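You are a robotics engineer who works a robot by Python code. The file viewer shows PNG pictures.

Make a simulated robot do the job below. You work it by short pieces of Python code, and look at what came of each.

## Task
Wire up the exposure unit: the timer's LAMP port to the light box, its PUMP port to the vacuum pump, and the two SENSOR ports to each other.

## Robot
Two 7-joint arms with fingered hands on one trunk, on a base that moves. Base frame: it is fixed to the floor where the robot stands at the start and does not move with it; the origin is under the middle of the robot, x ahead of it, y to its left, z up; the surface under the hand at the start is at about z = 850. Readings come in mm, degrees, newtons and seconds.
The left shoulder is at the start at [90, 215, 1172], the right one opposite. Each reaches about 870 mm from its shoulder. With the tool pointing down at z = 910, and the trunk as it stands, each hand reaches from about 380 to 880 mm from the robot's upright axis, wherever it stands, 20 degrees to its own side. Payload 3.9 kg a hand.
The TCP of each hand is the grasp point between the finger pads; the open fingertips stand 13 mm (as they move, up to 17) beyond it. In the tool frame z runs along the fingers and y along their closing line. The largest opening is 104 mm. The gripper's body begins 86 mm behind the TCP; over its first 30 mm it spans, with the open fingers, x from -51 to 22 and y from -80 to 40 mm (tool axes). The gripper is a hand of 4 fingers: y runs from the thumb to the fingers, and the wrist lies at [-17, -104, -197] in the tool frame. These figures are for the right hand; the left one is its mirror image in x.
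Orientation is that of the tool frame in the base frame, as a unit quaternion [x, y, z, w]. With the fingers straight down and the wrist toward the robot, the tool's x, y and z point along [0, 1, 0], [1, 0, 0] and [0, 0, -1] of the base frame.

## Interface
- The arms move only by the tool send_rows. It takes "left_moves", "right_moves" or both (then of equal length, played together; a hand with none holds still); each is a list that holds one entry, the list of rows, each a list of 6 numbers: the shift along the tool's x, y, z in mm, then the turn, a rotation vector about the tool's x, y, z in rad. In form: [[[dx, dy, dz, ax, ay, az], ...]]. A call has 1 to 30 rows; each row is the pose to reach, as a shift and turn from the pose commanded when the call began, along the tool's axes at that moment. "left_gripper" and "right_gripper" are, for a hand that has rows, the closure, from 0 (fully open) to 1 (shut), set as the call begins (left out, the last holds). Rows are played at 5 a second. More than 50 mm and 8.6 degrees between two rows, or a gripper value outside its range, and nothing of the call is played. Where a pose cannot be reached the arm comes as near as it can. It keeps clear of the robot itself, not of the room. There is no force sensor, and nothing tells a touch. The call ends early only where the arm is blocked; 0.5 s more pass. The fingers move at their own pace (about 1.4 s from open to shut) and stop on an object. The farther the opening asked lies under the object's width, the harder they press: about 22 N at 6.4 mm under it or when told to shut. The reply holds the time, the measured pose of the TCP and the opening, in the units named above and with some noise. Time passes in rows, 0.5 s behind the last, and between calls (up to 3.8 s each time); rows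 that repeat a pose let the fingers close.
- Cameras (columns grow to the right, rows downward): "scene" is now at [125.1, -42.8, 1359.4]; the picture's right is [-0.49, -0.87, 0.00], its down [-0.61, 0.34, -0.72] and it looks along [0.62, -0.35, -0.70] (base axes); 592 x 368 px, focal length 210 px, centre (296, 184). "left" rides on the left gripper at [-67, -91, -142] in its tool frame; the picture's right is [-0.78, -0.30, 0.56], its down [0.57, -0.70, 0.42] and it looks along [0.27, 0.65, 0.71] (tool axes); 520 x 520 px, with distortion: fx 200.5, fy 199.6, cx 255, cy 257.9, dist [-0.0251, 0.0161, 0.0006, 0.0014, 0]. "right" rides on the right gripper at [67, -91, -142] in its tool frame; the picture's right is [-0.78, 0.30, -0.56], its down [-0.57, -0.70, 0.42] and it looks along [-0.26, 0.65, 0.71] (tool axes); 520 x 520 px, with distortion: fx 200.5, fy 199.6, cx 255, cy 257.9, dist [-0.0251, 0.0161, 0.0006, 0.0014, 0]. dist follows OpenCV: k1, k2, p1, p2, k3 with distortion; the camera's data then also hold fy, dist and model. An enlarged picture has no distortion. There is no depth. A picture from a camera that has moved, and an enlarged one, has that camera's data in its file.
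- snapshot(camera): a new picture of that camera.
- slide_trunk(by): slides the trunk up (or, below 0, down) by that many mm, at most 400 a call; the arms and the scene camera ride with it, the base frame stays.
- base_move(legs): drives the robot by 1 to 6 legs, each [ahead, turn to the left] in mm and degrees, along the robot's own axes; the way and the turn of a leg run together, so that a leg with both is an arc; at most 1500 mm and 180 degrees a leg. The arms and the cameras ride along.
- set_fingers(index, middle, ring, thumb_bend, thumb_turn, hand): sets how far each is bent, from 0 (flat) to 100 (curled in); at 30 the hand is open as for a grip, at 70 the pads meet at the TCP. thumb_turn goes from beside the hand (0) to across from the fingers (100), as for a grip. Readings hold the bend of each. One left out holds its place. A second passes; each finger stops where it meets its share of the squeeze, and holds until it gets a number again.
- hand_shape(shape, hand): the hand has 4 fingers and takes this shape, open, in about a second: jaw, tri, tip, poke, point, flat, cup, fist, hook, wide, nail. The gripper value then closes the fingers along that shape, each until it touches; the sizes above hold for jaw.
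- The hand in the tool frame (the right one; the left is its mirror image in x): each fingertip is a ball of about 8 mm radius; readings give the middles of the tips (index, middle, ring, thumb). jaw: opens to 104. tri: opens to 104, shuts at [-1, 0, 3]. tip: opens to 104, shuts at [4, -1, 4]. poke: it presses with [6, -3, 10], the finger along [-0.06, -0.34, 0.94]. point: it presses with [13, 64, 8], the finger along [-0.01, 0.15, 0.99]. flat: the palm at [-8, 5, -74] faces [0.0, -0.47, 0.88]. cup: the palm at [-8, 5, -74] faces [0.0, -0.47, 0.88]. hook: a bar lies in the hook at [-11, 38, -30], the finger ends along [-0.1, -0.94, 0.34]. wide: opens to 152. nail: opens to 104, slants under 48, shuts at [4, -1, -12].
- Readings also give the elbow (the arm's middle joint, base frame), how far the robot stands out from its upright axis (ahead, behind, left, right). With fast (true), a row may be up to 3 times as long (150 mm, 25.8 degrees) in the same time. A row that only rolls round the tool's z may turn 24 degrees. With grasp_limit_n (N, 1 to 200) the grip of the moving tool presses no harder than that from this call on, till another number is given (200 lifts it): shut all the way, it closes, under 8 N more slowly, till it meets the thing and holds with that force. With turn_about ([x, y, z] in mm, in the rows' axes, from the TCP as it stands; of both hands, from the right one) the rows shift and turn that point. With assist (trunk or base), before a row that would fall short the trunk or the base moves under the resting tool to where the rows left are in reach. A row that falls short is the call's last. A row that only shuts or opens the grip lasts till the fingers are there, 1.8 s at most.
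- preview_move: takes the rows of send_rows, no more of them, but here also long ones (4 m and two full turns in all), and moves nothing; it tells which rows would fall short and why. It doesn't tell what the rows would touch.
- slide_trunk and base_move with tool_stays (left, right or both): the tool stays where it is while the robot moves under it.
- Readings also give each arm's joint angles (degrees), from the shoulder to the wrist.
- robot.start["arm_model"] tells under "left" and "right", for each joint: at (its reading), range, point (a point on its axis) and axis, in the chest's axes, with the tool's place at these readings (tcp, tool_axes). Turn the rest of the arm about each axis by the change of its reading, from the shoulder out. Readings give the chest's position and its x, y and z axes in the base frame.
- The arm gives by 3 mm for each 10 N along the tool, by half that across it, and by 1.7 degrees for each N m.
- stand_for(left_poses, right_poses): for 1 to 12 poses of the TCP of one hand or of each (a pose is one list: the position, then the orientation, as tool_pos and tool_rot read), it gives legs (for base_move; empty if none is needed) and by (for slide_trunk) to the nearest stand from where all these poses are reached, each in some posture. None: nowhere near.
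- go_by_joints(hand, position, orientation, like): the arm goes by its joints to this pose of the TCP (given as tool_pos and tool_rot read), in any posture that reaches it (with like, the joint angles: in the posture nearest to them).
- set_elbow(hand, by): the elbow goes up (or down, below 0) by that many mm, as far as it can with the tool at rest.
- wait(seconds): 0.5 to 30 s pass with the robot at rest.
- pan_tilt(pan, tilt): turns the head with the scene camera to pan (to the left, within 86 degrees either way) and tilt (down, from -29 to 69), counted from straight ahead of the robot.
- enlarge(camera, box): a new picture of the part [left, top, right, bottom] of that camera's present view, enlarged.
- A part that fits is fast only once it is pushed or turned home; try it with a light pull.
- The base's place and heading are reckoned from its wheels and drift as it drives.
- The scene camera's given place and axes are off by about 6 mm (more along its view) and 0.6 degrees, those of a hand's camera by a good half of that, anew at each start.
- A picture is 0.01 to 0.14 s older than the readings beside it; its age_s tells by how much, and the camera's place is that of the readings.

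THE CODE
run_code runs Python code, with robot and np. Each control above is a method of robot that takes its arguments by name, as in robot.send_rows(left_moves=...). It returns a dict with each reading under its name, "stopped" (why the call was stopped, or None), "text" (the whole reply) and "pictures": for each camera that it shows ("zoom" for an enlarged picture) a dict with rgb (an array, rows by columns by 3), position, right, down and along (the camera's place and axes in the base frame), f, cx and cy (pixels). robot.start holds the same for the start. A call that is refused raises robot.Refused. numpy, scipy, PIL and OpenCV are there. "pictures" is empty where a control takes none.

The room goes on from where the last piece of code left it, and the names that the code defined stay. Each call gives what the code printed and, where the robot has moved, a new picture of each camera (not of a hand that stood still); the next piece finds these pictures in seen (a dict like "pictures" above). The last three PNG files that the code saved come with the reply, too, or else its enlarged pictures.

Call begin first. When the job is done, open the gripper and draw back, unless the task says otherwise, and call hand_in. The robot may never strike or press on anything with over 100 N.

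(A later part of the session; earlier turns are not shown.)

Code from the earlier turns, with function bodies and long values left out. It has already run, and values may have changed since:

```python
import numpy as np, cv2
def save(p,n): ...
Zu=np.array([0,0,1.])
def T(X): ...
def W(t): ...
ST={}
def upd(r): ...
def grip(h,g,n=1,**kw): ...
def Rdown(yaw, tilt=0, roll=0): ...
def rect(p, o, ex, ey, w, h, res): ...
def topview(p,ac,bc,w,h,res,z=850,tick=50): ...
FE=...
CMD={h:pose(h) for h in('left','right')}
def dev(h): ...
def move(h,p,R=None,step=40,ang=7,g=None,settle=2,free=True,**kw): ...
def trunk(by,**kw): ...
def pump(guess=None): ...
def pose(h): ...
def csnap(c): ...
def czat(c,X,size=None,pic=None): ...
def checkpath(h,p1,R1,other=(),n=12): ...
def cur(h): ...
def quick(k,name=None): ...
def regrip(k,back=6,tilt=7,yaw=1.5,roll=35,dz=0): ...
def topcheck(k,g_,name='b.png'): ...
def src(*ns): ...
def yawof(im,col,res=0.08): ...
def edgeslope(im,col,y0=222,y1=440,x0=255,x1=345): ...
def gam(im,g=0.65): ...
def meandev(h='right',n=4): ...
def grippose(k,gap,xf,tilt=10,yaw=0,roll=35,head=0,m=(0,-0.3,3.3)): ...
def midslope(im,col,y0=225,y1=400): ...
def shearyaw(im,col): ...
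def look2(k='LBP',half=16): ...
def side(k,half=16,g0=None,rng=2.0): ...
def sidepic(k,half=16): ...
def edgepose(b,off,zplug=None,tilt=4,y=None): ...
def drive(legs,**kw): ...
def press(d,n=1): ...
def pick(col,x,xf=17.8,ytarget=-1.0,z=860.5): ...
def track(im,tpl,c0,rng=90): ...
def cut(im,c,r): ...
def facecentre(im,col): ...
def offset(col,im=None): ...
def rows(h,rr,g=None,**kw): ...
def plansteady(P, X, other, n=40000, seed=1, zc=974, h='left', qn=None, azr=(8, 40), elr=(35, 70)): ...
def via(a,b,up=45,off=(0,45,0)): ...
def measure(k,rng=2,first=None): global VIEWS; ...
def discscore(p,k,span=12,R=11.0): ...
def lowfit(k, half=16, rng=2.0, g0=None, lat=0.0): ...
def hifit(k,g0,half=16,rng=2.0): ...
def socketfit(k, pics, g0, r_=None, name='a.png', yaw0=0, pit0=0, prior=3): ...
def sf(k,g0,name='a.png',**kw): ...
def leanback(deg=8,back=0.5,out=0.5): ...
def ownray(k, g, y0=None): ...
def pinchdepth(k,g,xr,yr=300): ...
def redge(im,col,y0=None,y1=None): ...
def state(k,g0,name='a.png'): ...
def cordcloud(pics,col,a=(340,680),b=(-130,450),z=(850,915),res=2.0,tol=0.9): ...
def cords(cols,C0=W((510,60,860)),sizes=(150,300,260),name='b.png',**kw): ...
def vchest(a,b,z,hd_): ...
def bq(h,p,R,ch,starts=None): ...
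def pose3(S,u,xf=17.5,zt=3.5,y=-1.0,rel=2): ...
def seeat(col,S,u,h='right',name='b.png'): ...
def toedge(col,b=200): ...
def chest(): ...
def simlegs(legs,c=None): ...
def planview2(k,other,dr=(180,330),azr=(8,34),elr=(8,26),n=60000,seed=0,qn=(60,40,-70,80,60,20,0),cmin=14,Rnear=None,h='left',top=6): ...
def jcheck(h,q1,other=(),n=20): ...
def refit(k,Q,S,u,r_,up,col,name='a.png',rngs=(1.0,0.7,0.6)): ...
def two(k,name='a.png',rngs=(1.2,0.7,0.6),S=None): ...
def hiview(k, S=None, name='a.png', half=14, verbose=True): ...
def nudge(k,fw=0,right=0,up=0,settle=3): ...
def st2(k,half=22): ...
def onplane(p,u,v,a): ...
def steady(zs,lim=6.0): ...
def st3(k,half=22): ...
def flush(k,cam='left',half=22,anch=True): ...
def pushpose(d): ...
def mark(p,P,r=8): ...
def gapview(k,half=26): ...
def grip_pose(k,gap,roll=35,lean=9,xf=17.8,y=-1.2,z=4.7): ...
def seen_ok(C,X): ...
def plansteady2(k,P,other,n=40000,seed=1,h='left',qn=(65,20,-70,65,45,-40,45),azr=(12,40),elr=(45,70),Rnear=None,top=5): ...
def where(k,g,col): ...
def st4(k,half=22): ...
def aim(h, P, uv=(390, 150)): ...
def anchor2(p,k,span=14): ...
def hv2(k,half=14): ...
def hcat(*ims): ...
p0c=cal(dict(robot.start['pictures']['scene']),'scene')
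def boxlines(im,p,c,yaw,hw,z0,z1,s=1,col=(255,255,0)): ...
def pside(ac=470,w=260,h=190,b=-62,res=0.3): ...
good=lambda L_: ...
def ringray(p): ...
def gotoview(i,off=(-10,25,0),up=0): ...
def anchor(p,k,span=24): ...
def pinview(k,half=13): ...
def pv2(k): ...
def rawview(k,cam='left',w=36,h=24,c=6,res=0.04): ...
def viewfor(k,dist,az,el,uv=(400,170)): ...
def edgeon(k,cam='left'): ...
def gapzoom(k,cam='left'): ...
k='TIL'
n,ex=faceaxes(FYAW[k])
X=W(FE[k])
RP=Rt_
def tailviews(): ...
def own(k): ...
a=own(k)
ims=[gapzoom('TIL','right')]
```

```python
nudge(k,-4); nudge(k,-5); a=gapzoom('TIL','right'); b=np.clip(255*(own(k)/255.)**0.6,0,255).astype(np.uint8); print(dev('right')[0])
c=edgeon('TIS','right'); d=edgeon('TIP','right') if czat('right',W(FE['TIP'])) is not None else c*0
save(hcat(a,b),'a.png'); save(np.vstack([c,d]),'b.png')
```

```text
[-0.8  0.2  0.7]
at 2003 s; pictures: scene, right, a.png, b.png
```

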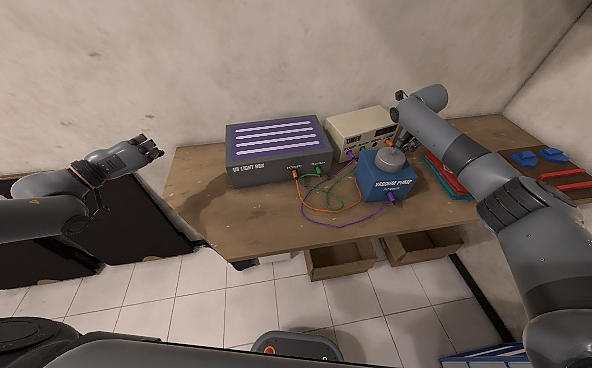

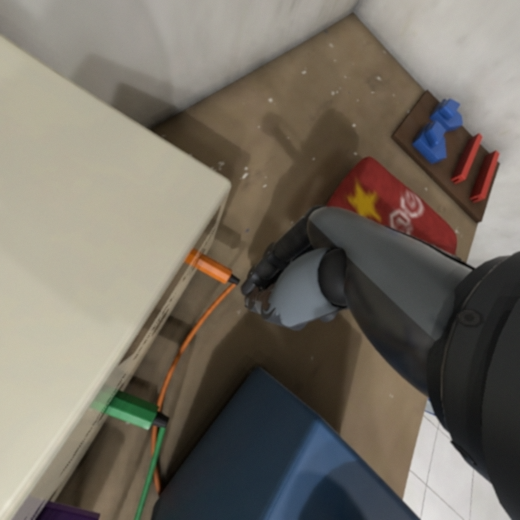

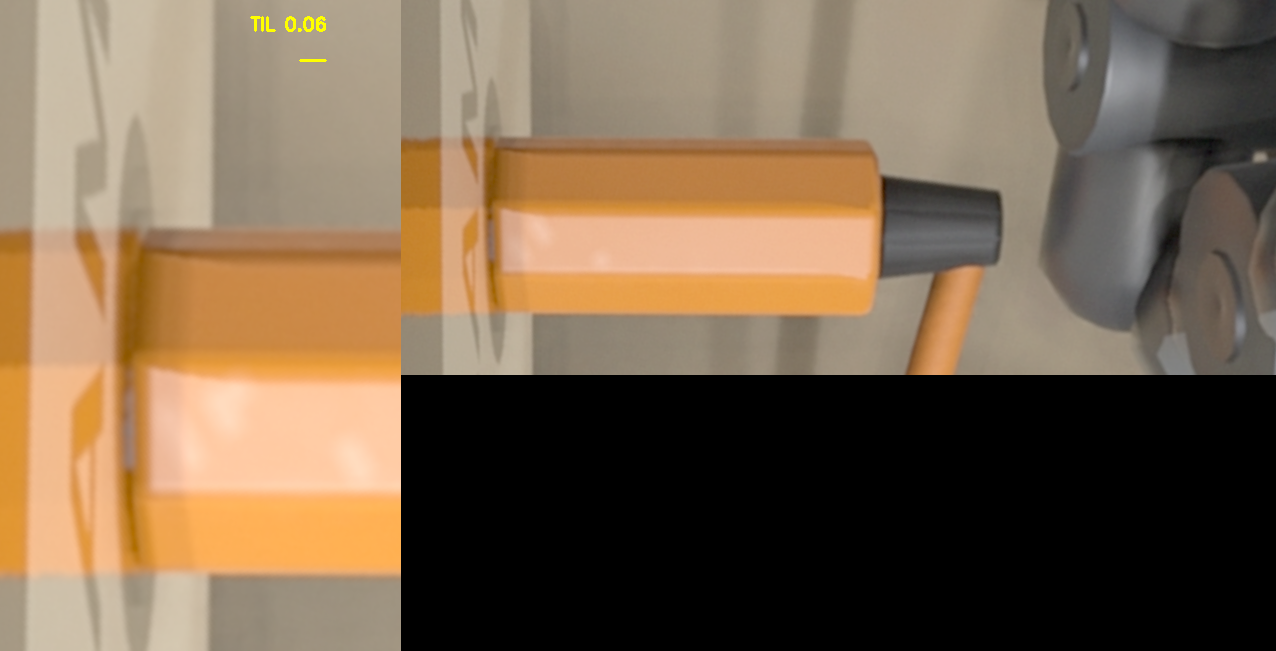

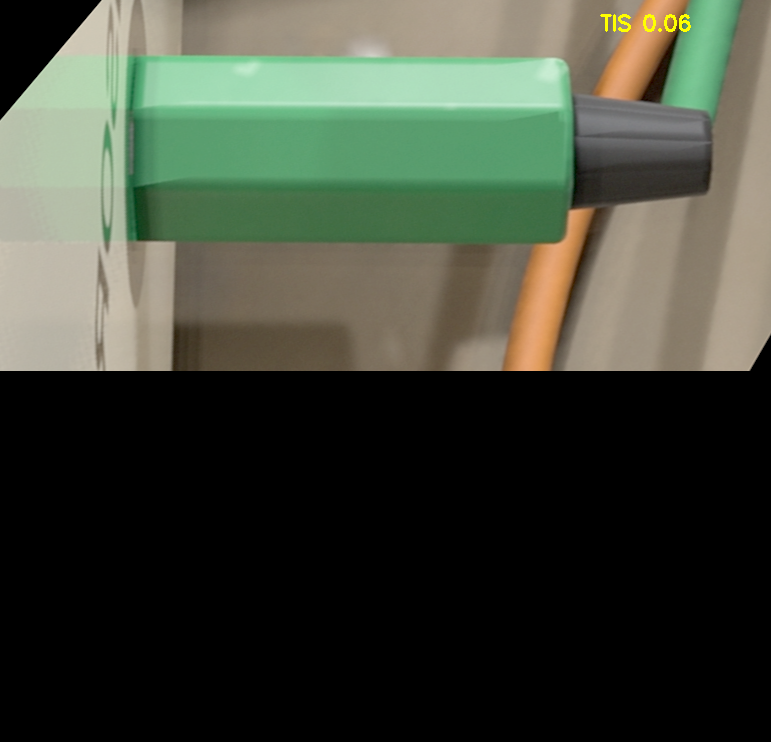

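```python
move('right',pushpose(68)+Zu*50,RP,step=12,settle=0); move('right',pushpose(78)+Zu*170,RP,step=25,settle=1)
trunk(60)
w=(W((400,-290,1100)),Rdown(-70,5,25)); c=checkpath('right',*w,cur('left')); print(c)
if c[0]>30 and c[3]<1: move('right',*w,step=30,settle=1)
print(T(pose('right')[0]),ST['right_joint angles'],T(pose('left')[0]))
wl=(CMD['left'][0]+W((-130,20,0)),CMD['left'][1]); c=checkpath('left',*wl,cur('right')); print(c)
if c[0]>30 and c[3]<1 and c[2]>2: move('left',*wl,step=30,settle=1)
upd(robot.hand_shape(shape='jaw',hand='left')); upd(robot.hand_shape(shape='jaw',hand='right'))
grip('right',0.0,n=4); grip('left',0.0,n=4); print(ST['right_gripper_width'],ST['left_gripper_width'])
pump([450,-123,-4.2])
Z=czat('scene',W((560,-40,880)),210); save(cv2.resize(Z['rgb'],None,fx=2,fy=2,interpolation=cv2.INTER_CUBIC),'a.png')
```

```text
chest [ -10.1  254.6 1248.6]
[144. 680.  16.   0.]
[ 399.9 -289.1 1097. ] [31.5, 89.1, -22.7, 106.7, 82.6, -89.9, 81.8] [ 611.8  525.1 1100.9]
[171. 729.   2.   0.]
96.9 104.0
pump face [ 449.1 -122.4   -4.2] 0.97 centre [ 512.9 -127.1] moved [-29.9  -5.4]
at 2018 s; pictures: scene, right, left, a.png
```

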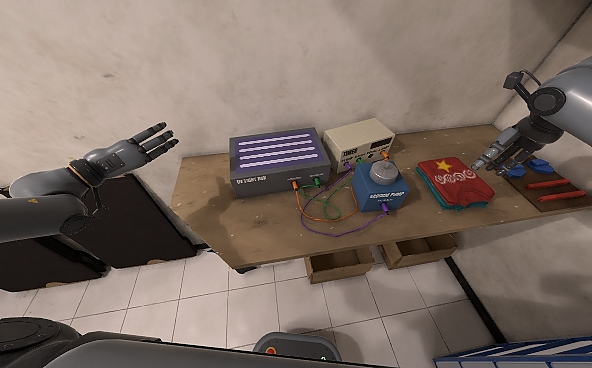

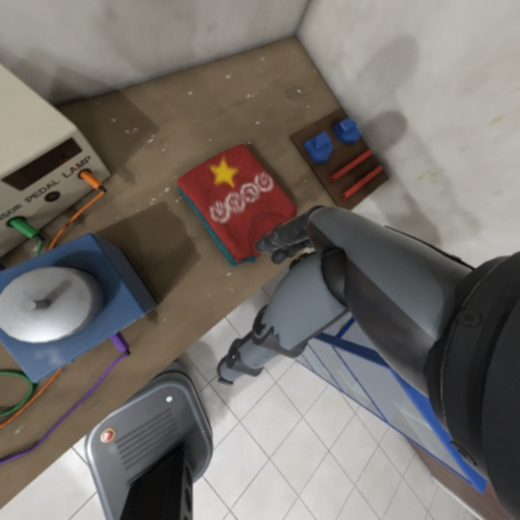

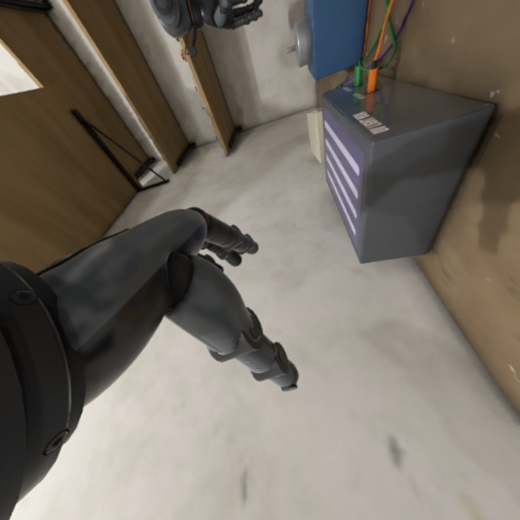

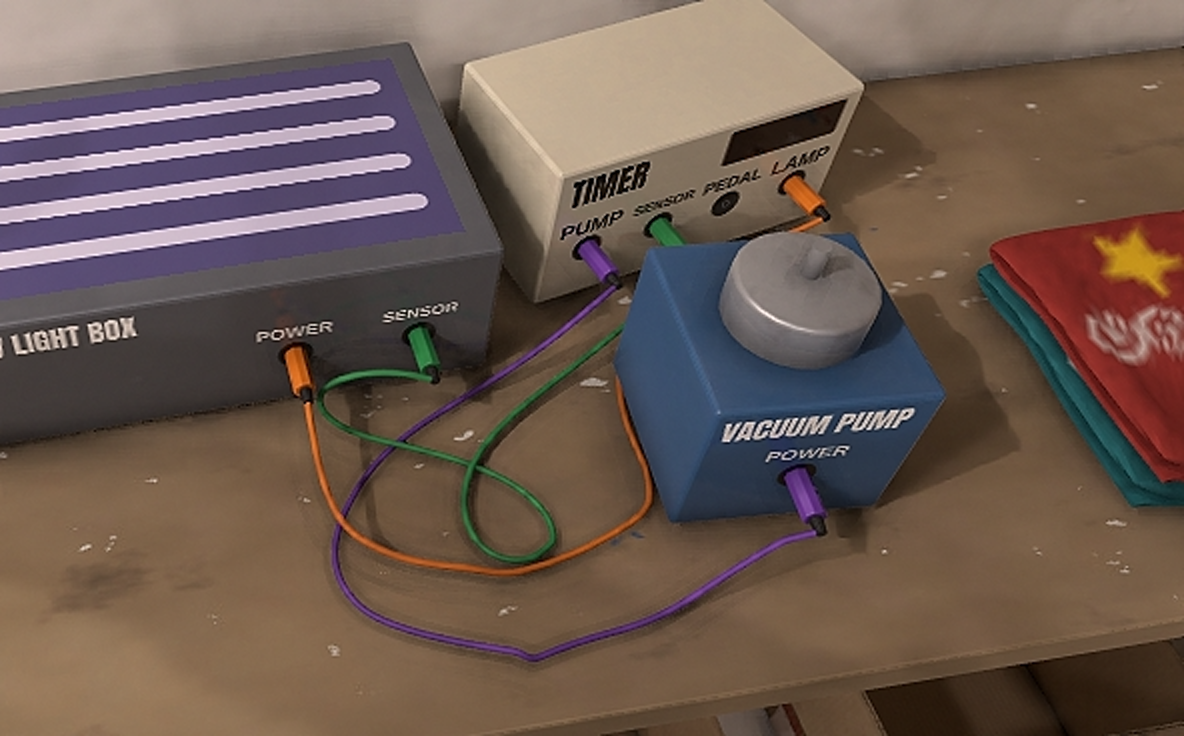

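```python
now=czat('scene',W((650,-200,930)),330)
def tv(p,z,ac,bc,w,h,res): return topview(p,ac,bc,w,h,res,z)
a=tv(p0c,974,720,-20,640,260,0.6); b=tv(now,974,720,-20,640,260,0.6)
def rectT(im,c,yaw,hw,ac,bc,res,col):
    u=np.array([np.cos(np.radians(yaw)),np.sin(np.radians(yaw))]); v=np.array([-u[1],u[0]])
    cs=[np.array(c)+u*sx*hw[0]+v*sy*hw[1] for sx,sy in((1,1),(1,-1),(-1,-1),(-1,1))]
    pts=np.array([[im.shape[1]//2+(bc-q[1])/res,im.shape[0]//2+(ac-q[0])/res] for q in cs],np.int32); cv2.polylines(im,[pts],True,col,1)
for im in (a,b):
    rectT(im,(708,-138),-0.9,(64,120),720,-20,0.6,(255,255,0)); rectT(im,(733,-132),12.7,(64,120),720,-20,0.6,(0,255,255))
save(np.vstack([a,b]),'a.png')
full=csnap('scene')
save(np.vstack([tv(p0c,870,540,-520,700,420,0.9),tv(full,870,540,-520,700,420,0.9)]),'b.png')
```

```text
at 2021 s; pictures: a.png, b.png
```

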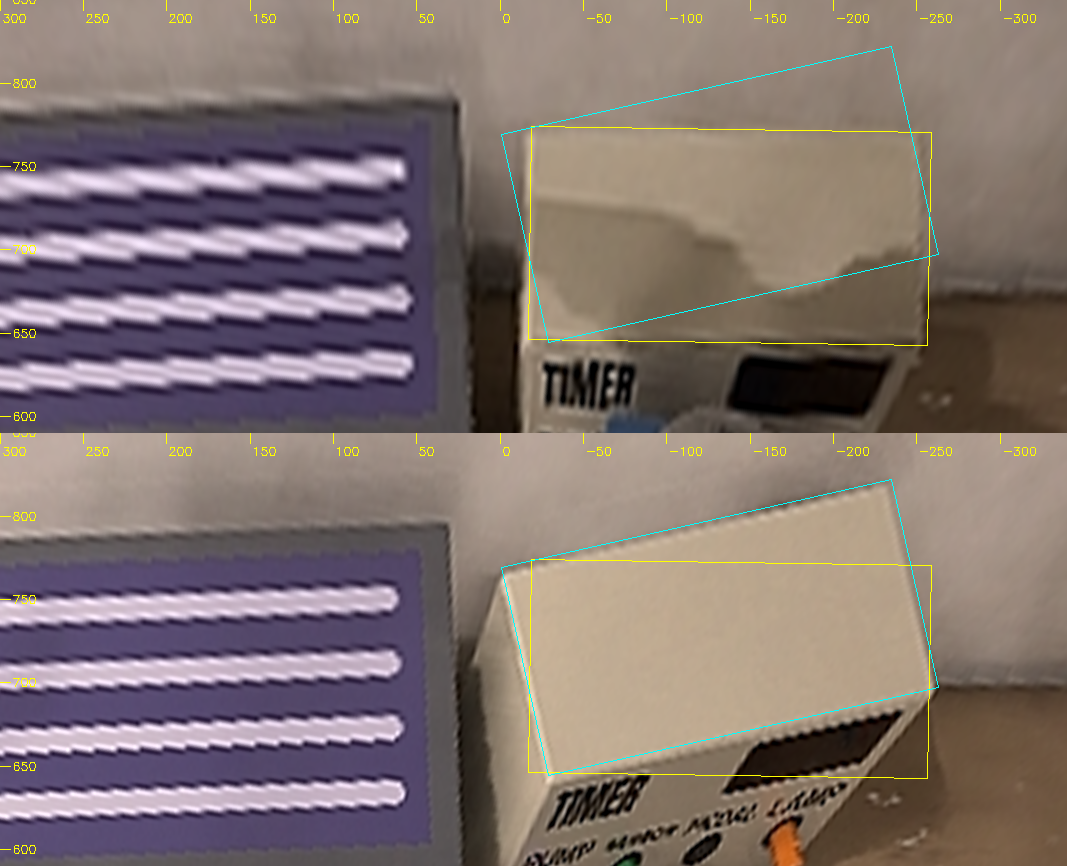

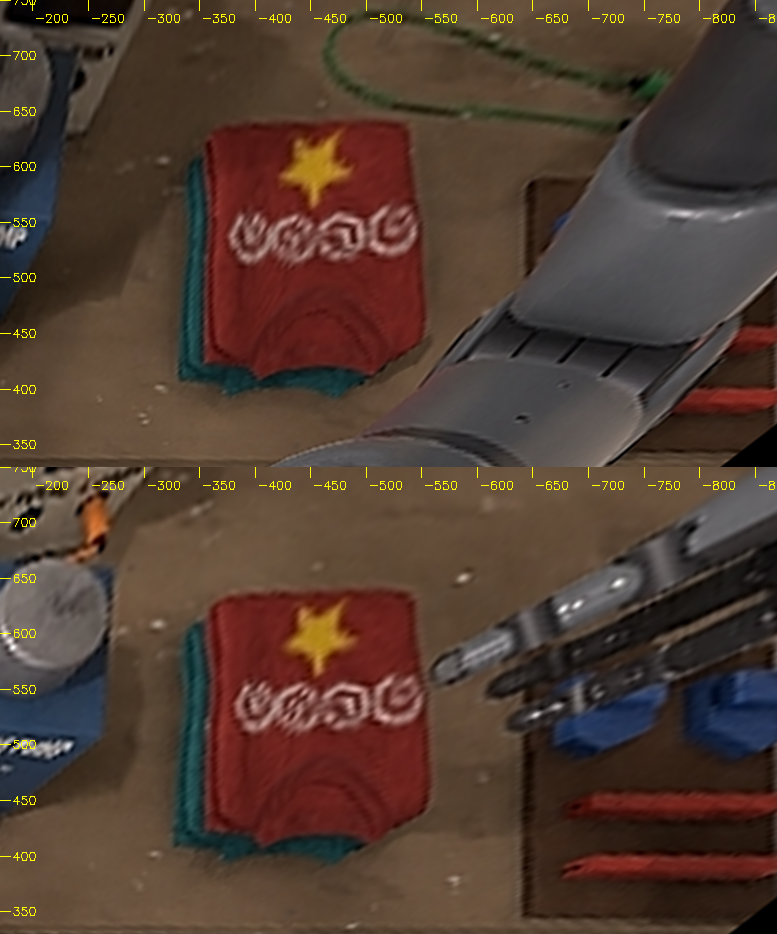

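Request:
hand_in()

```text
Handed in.
```

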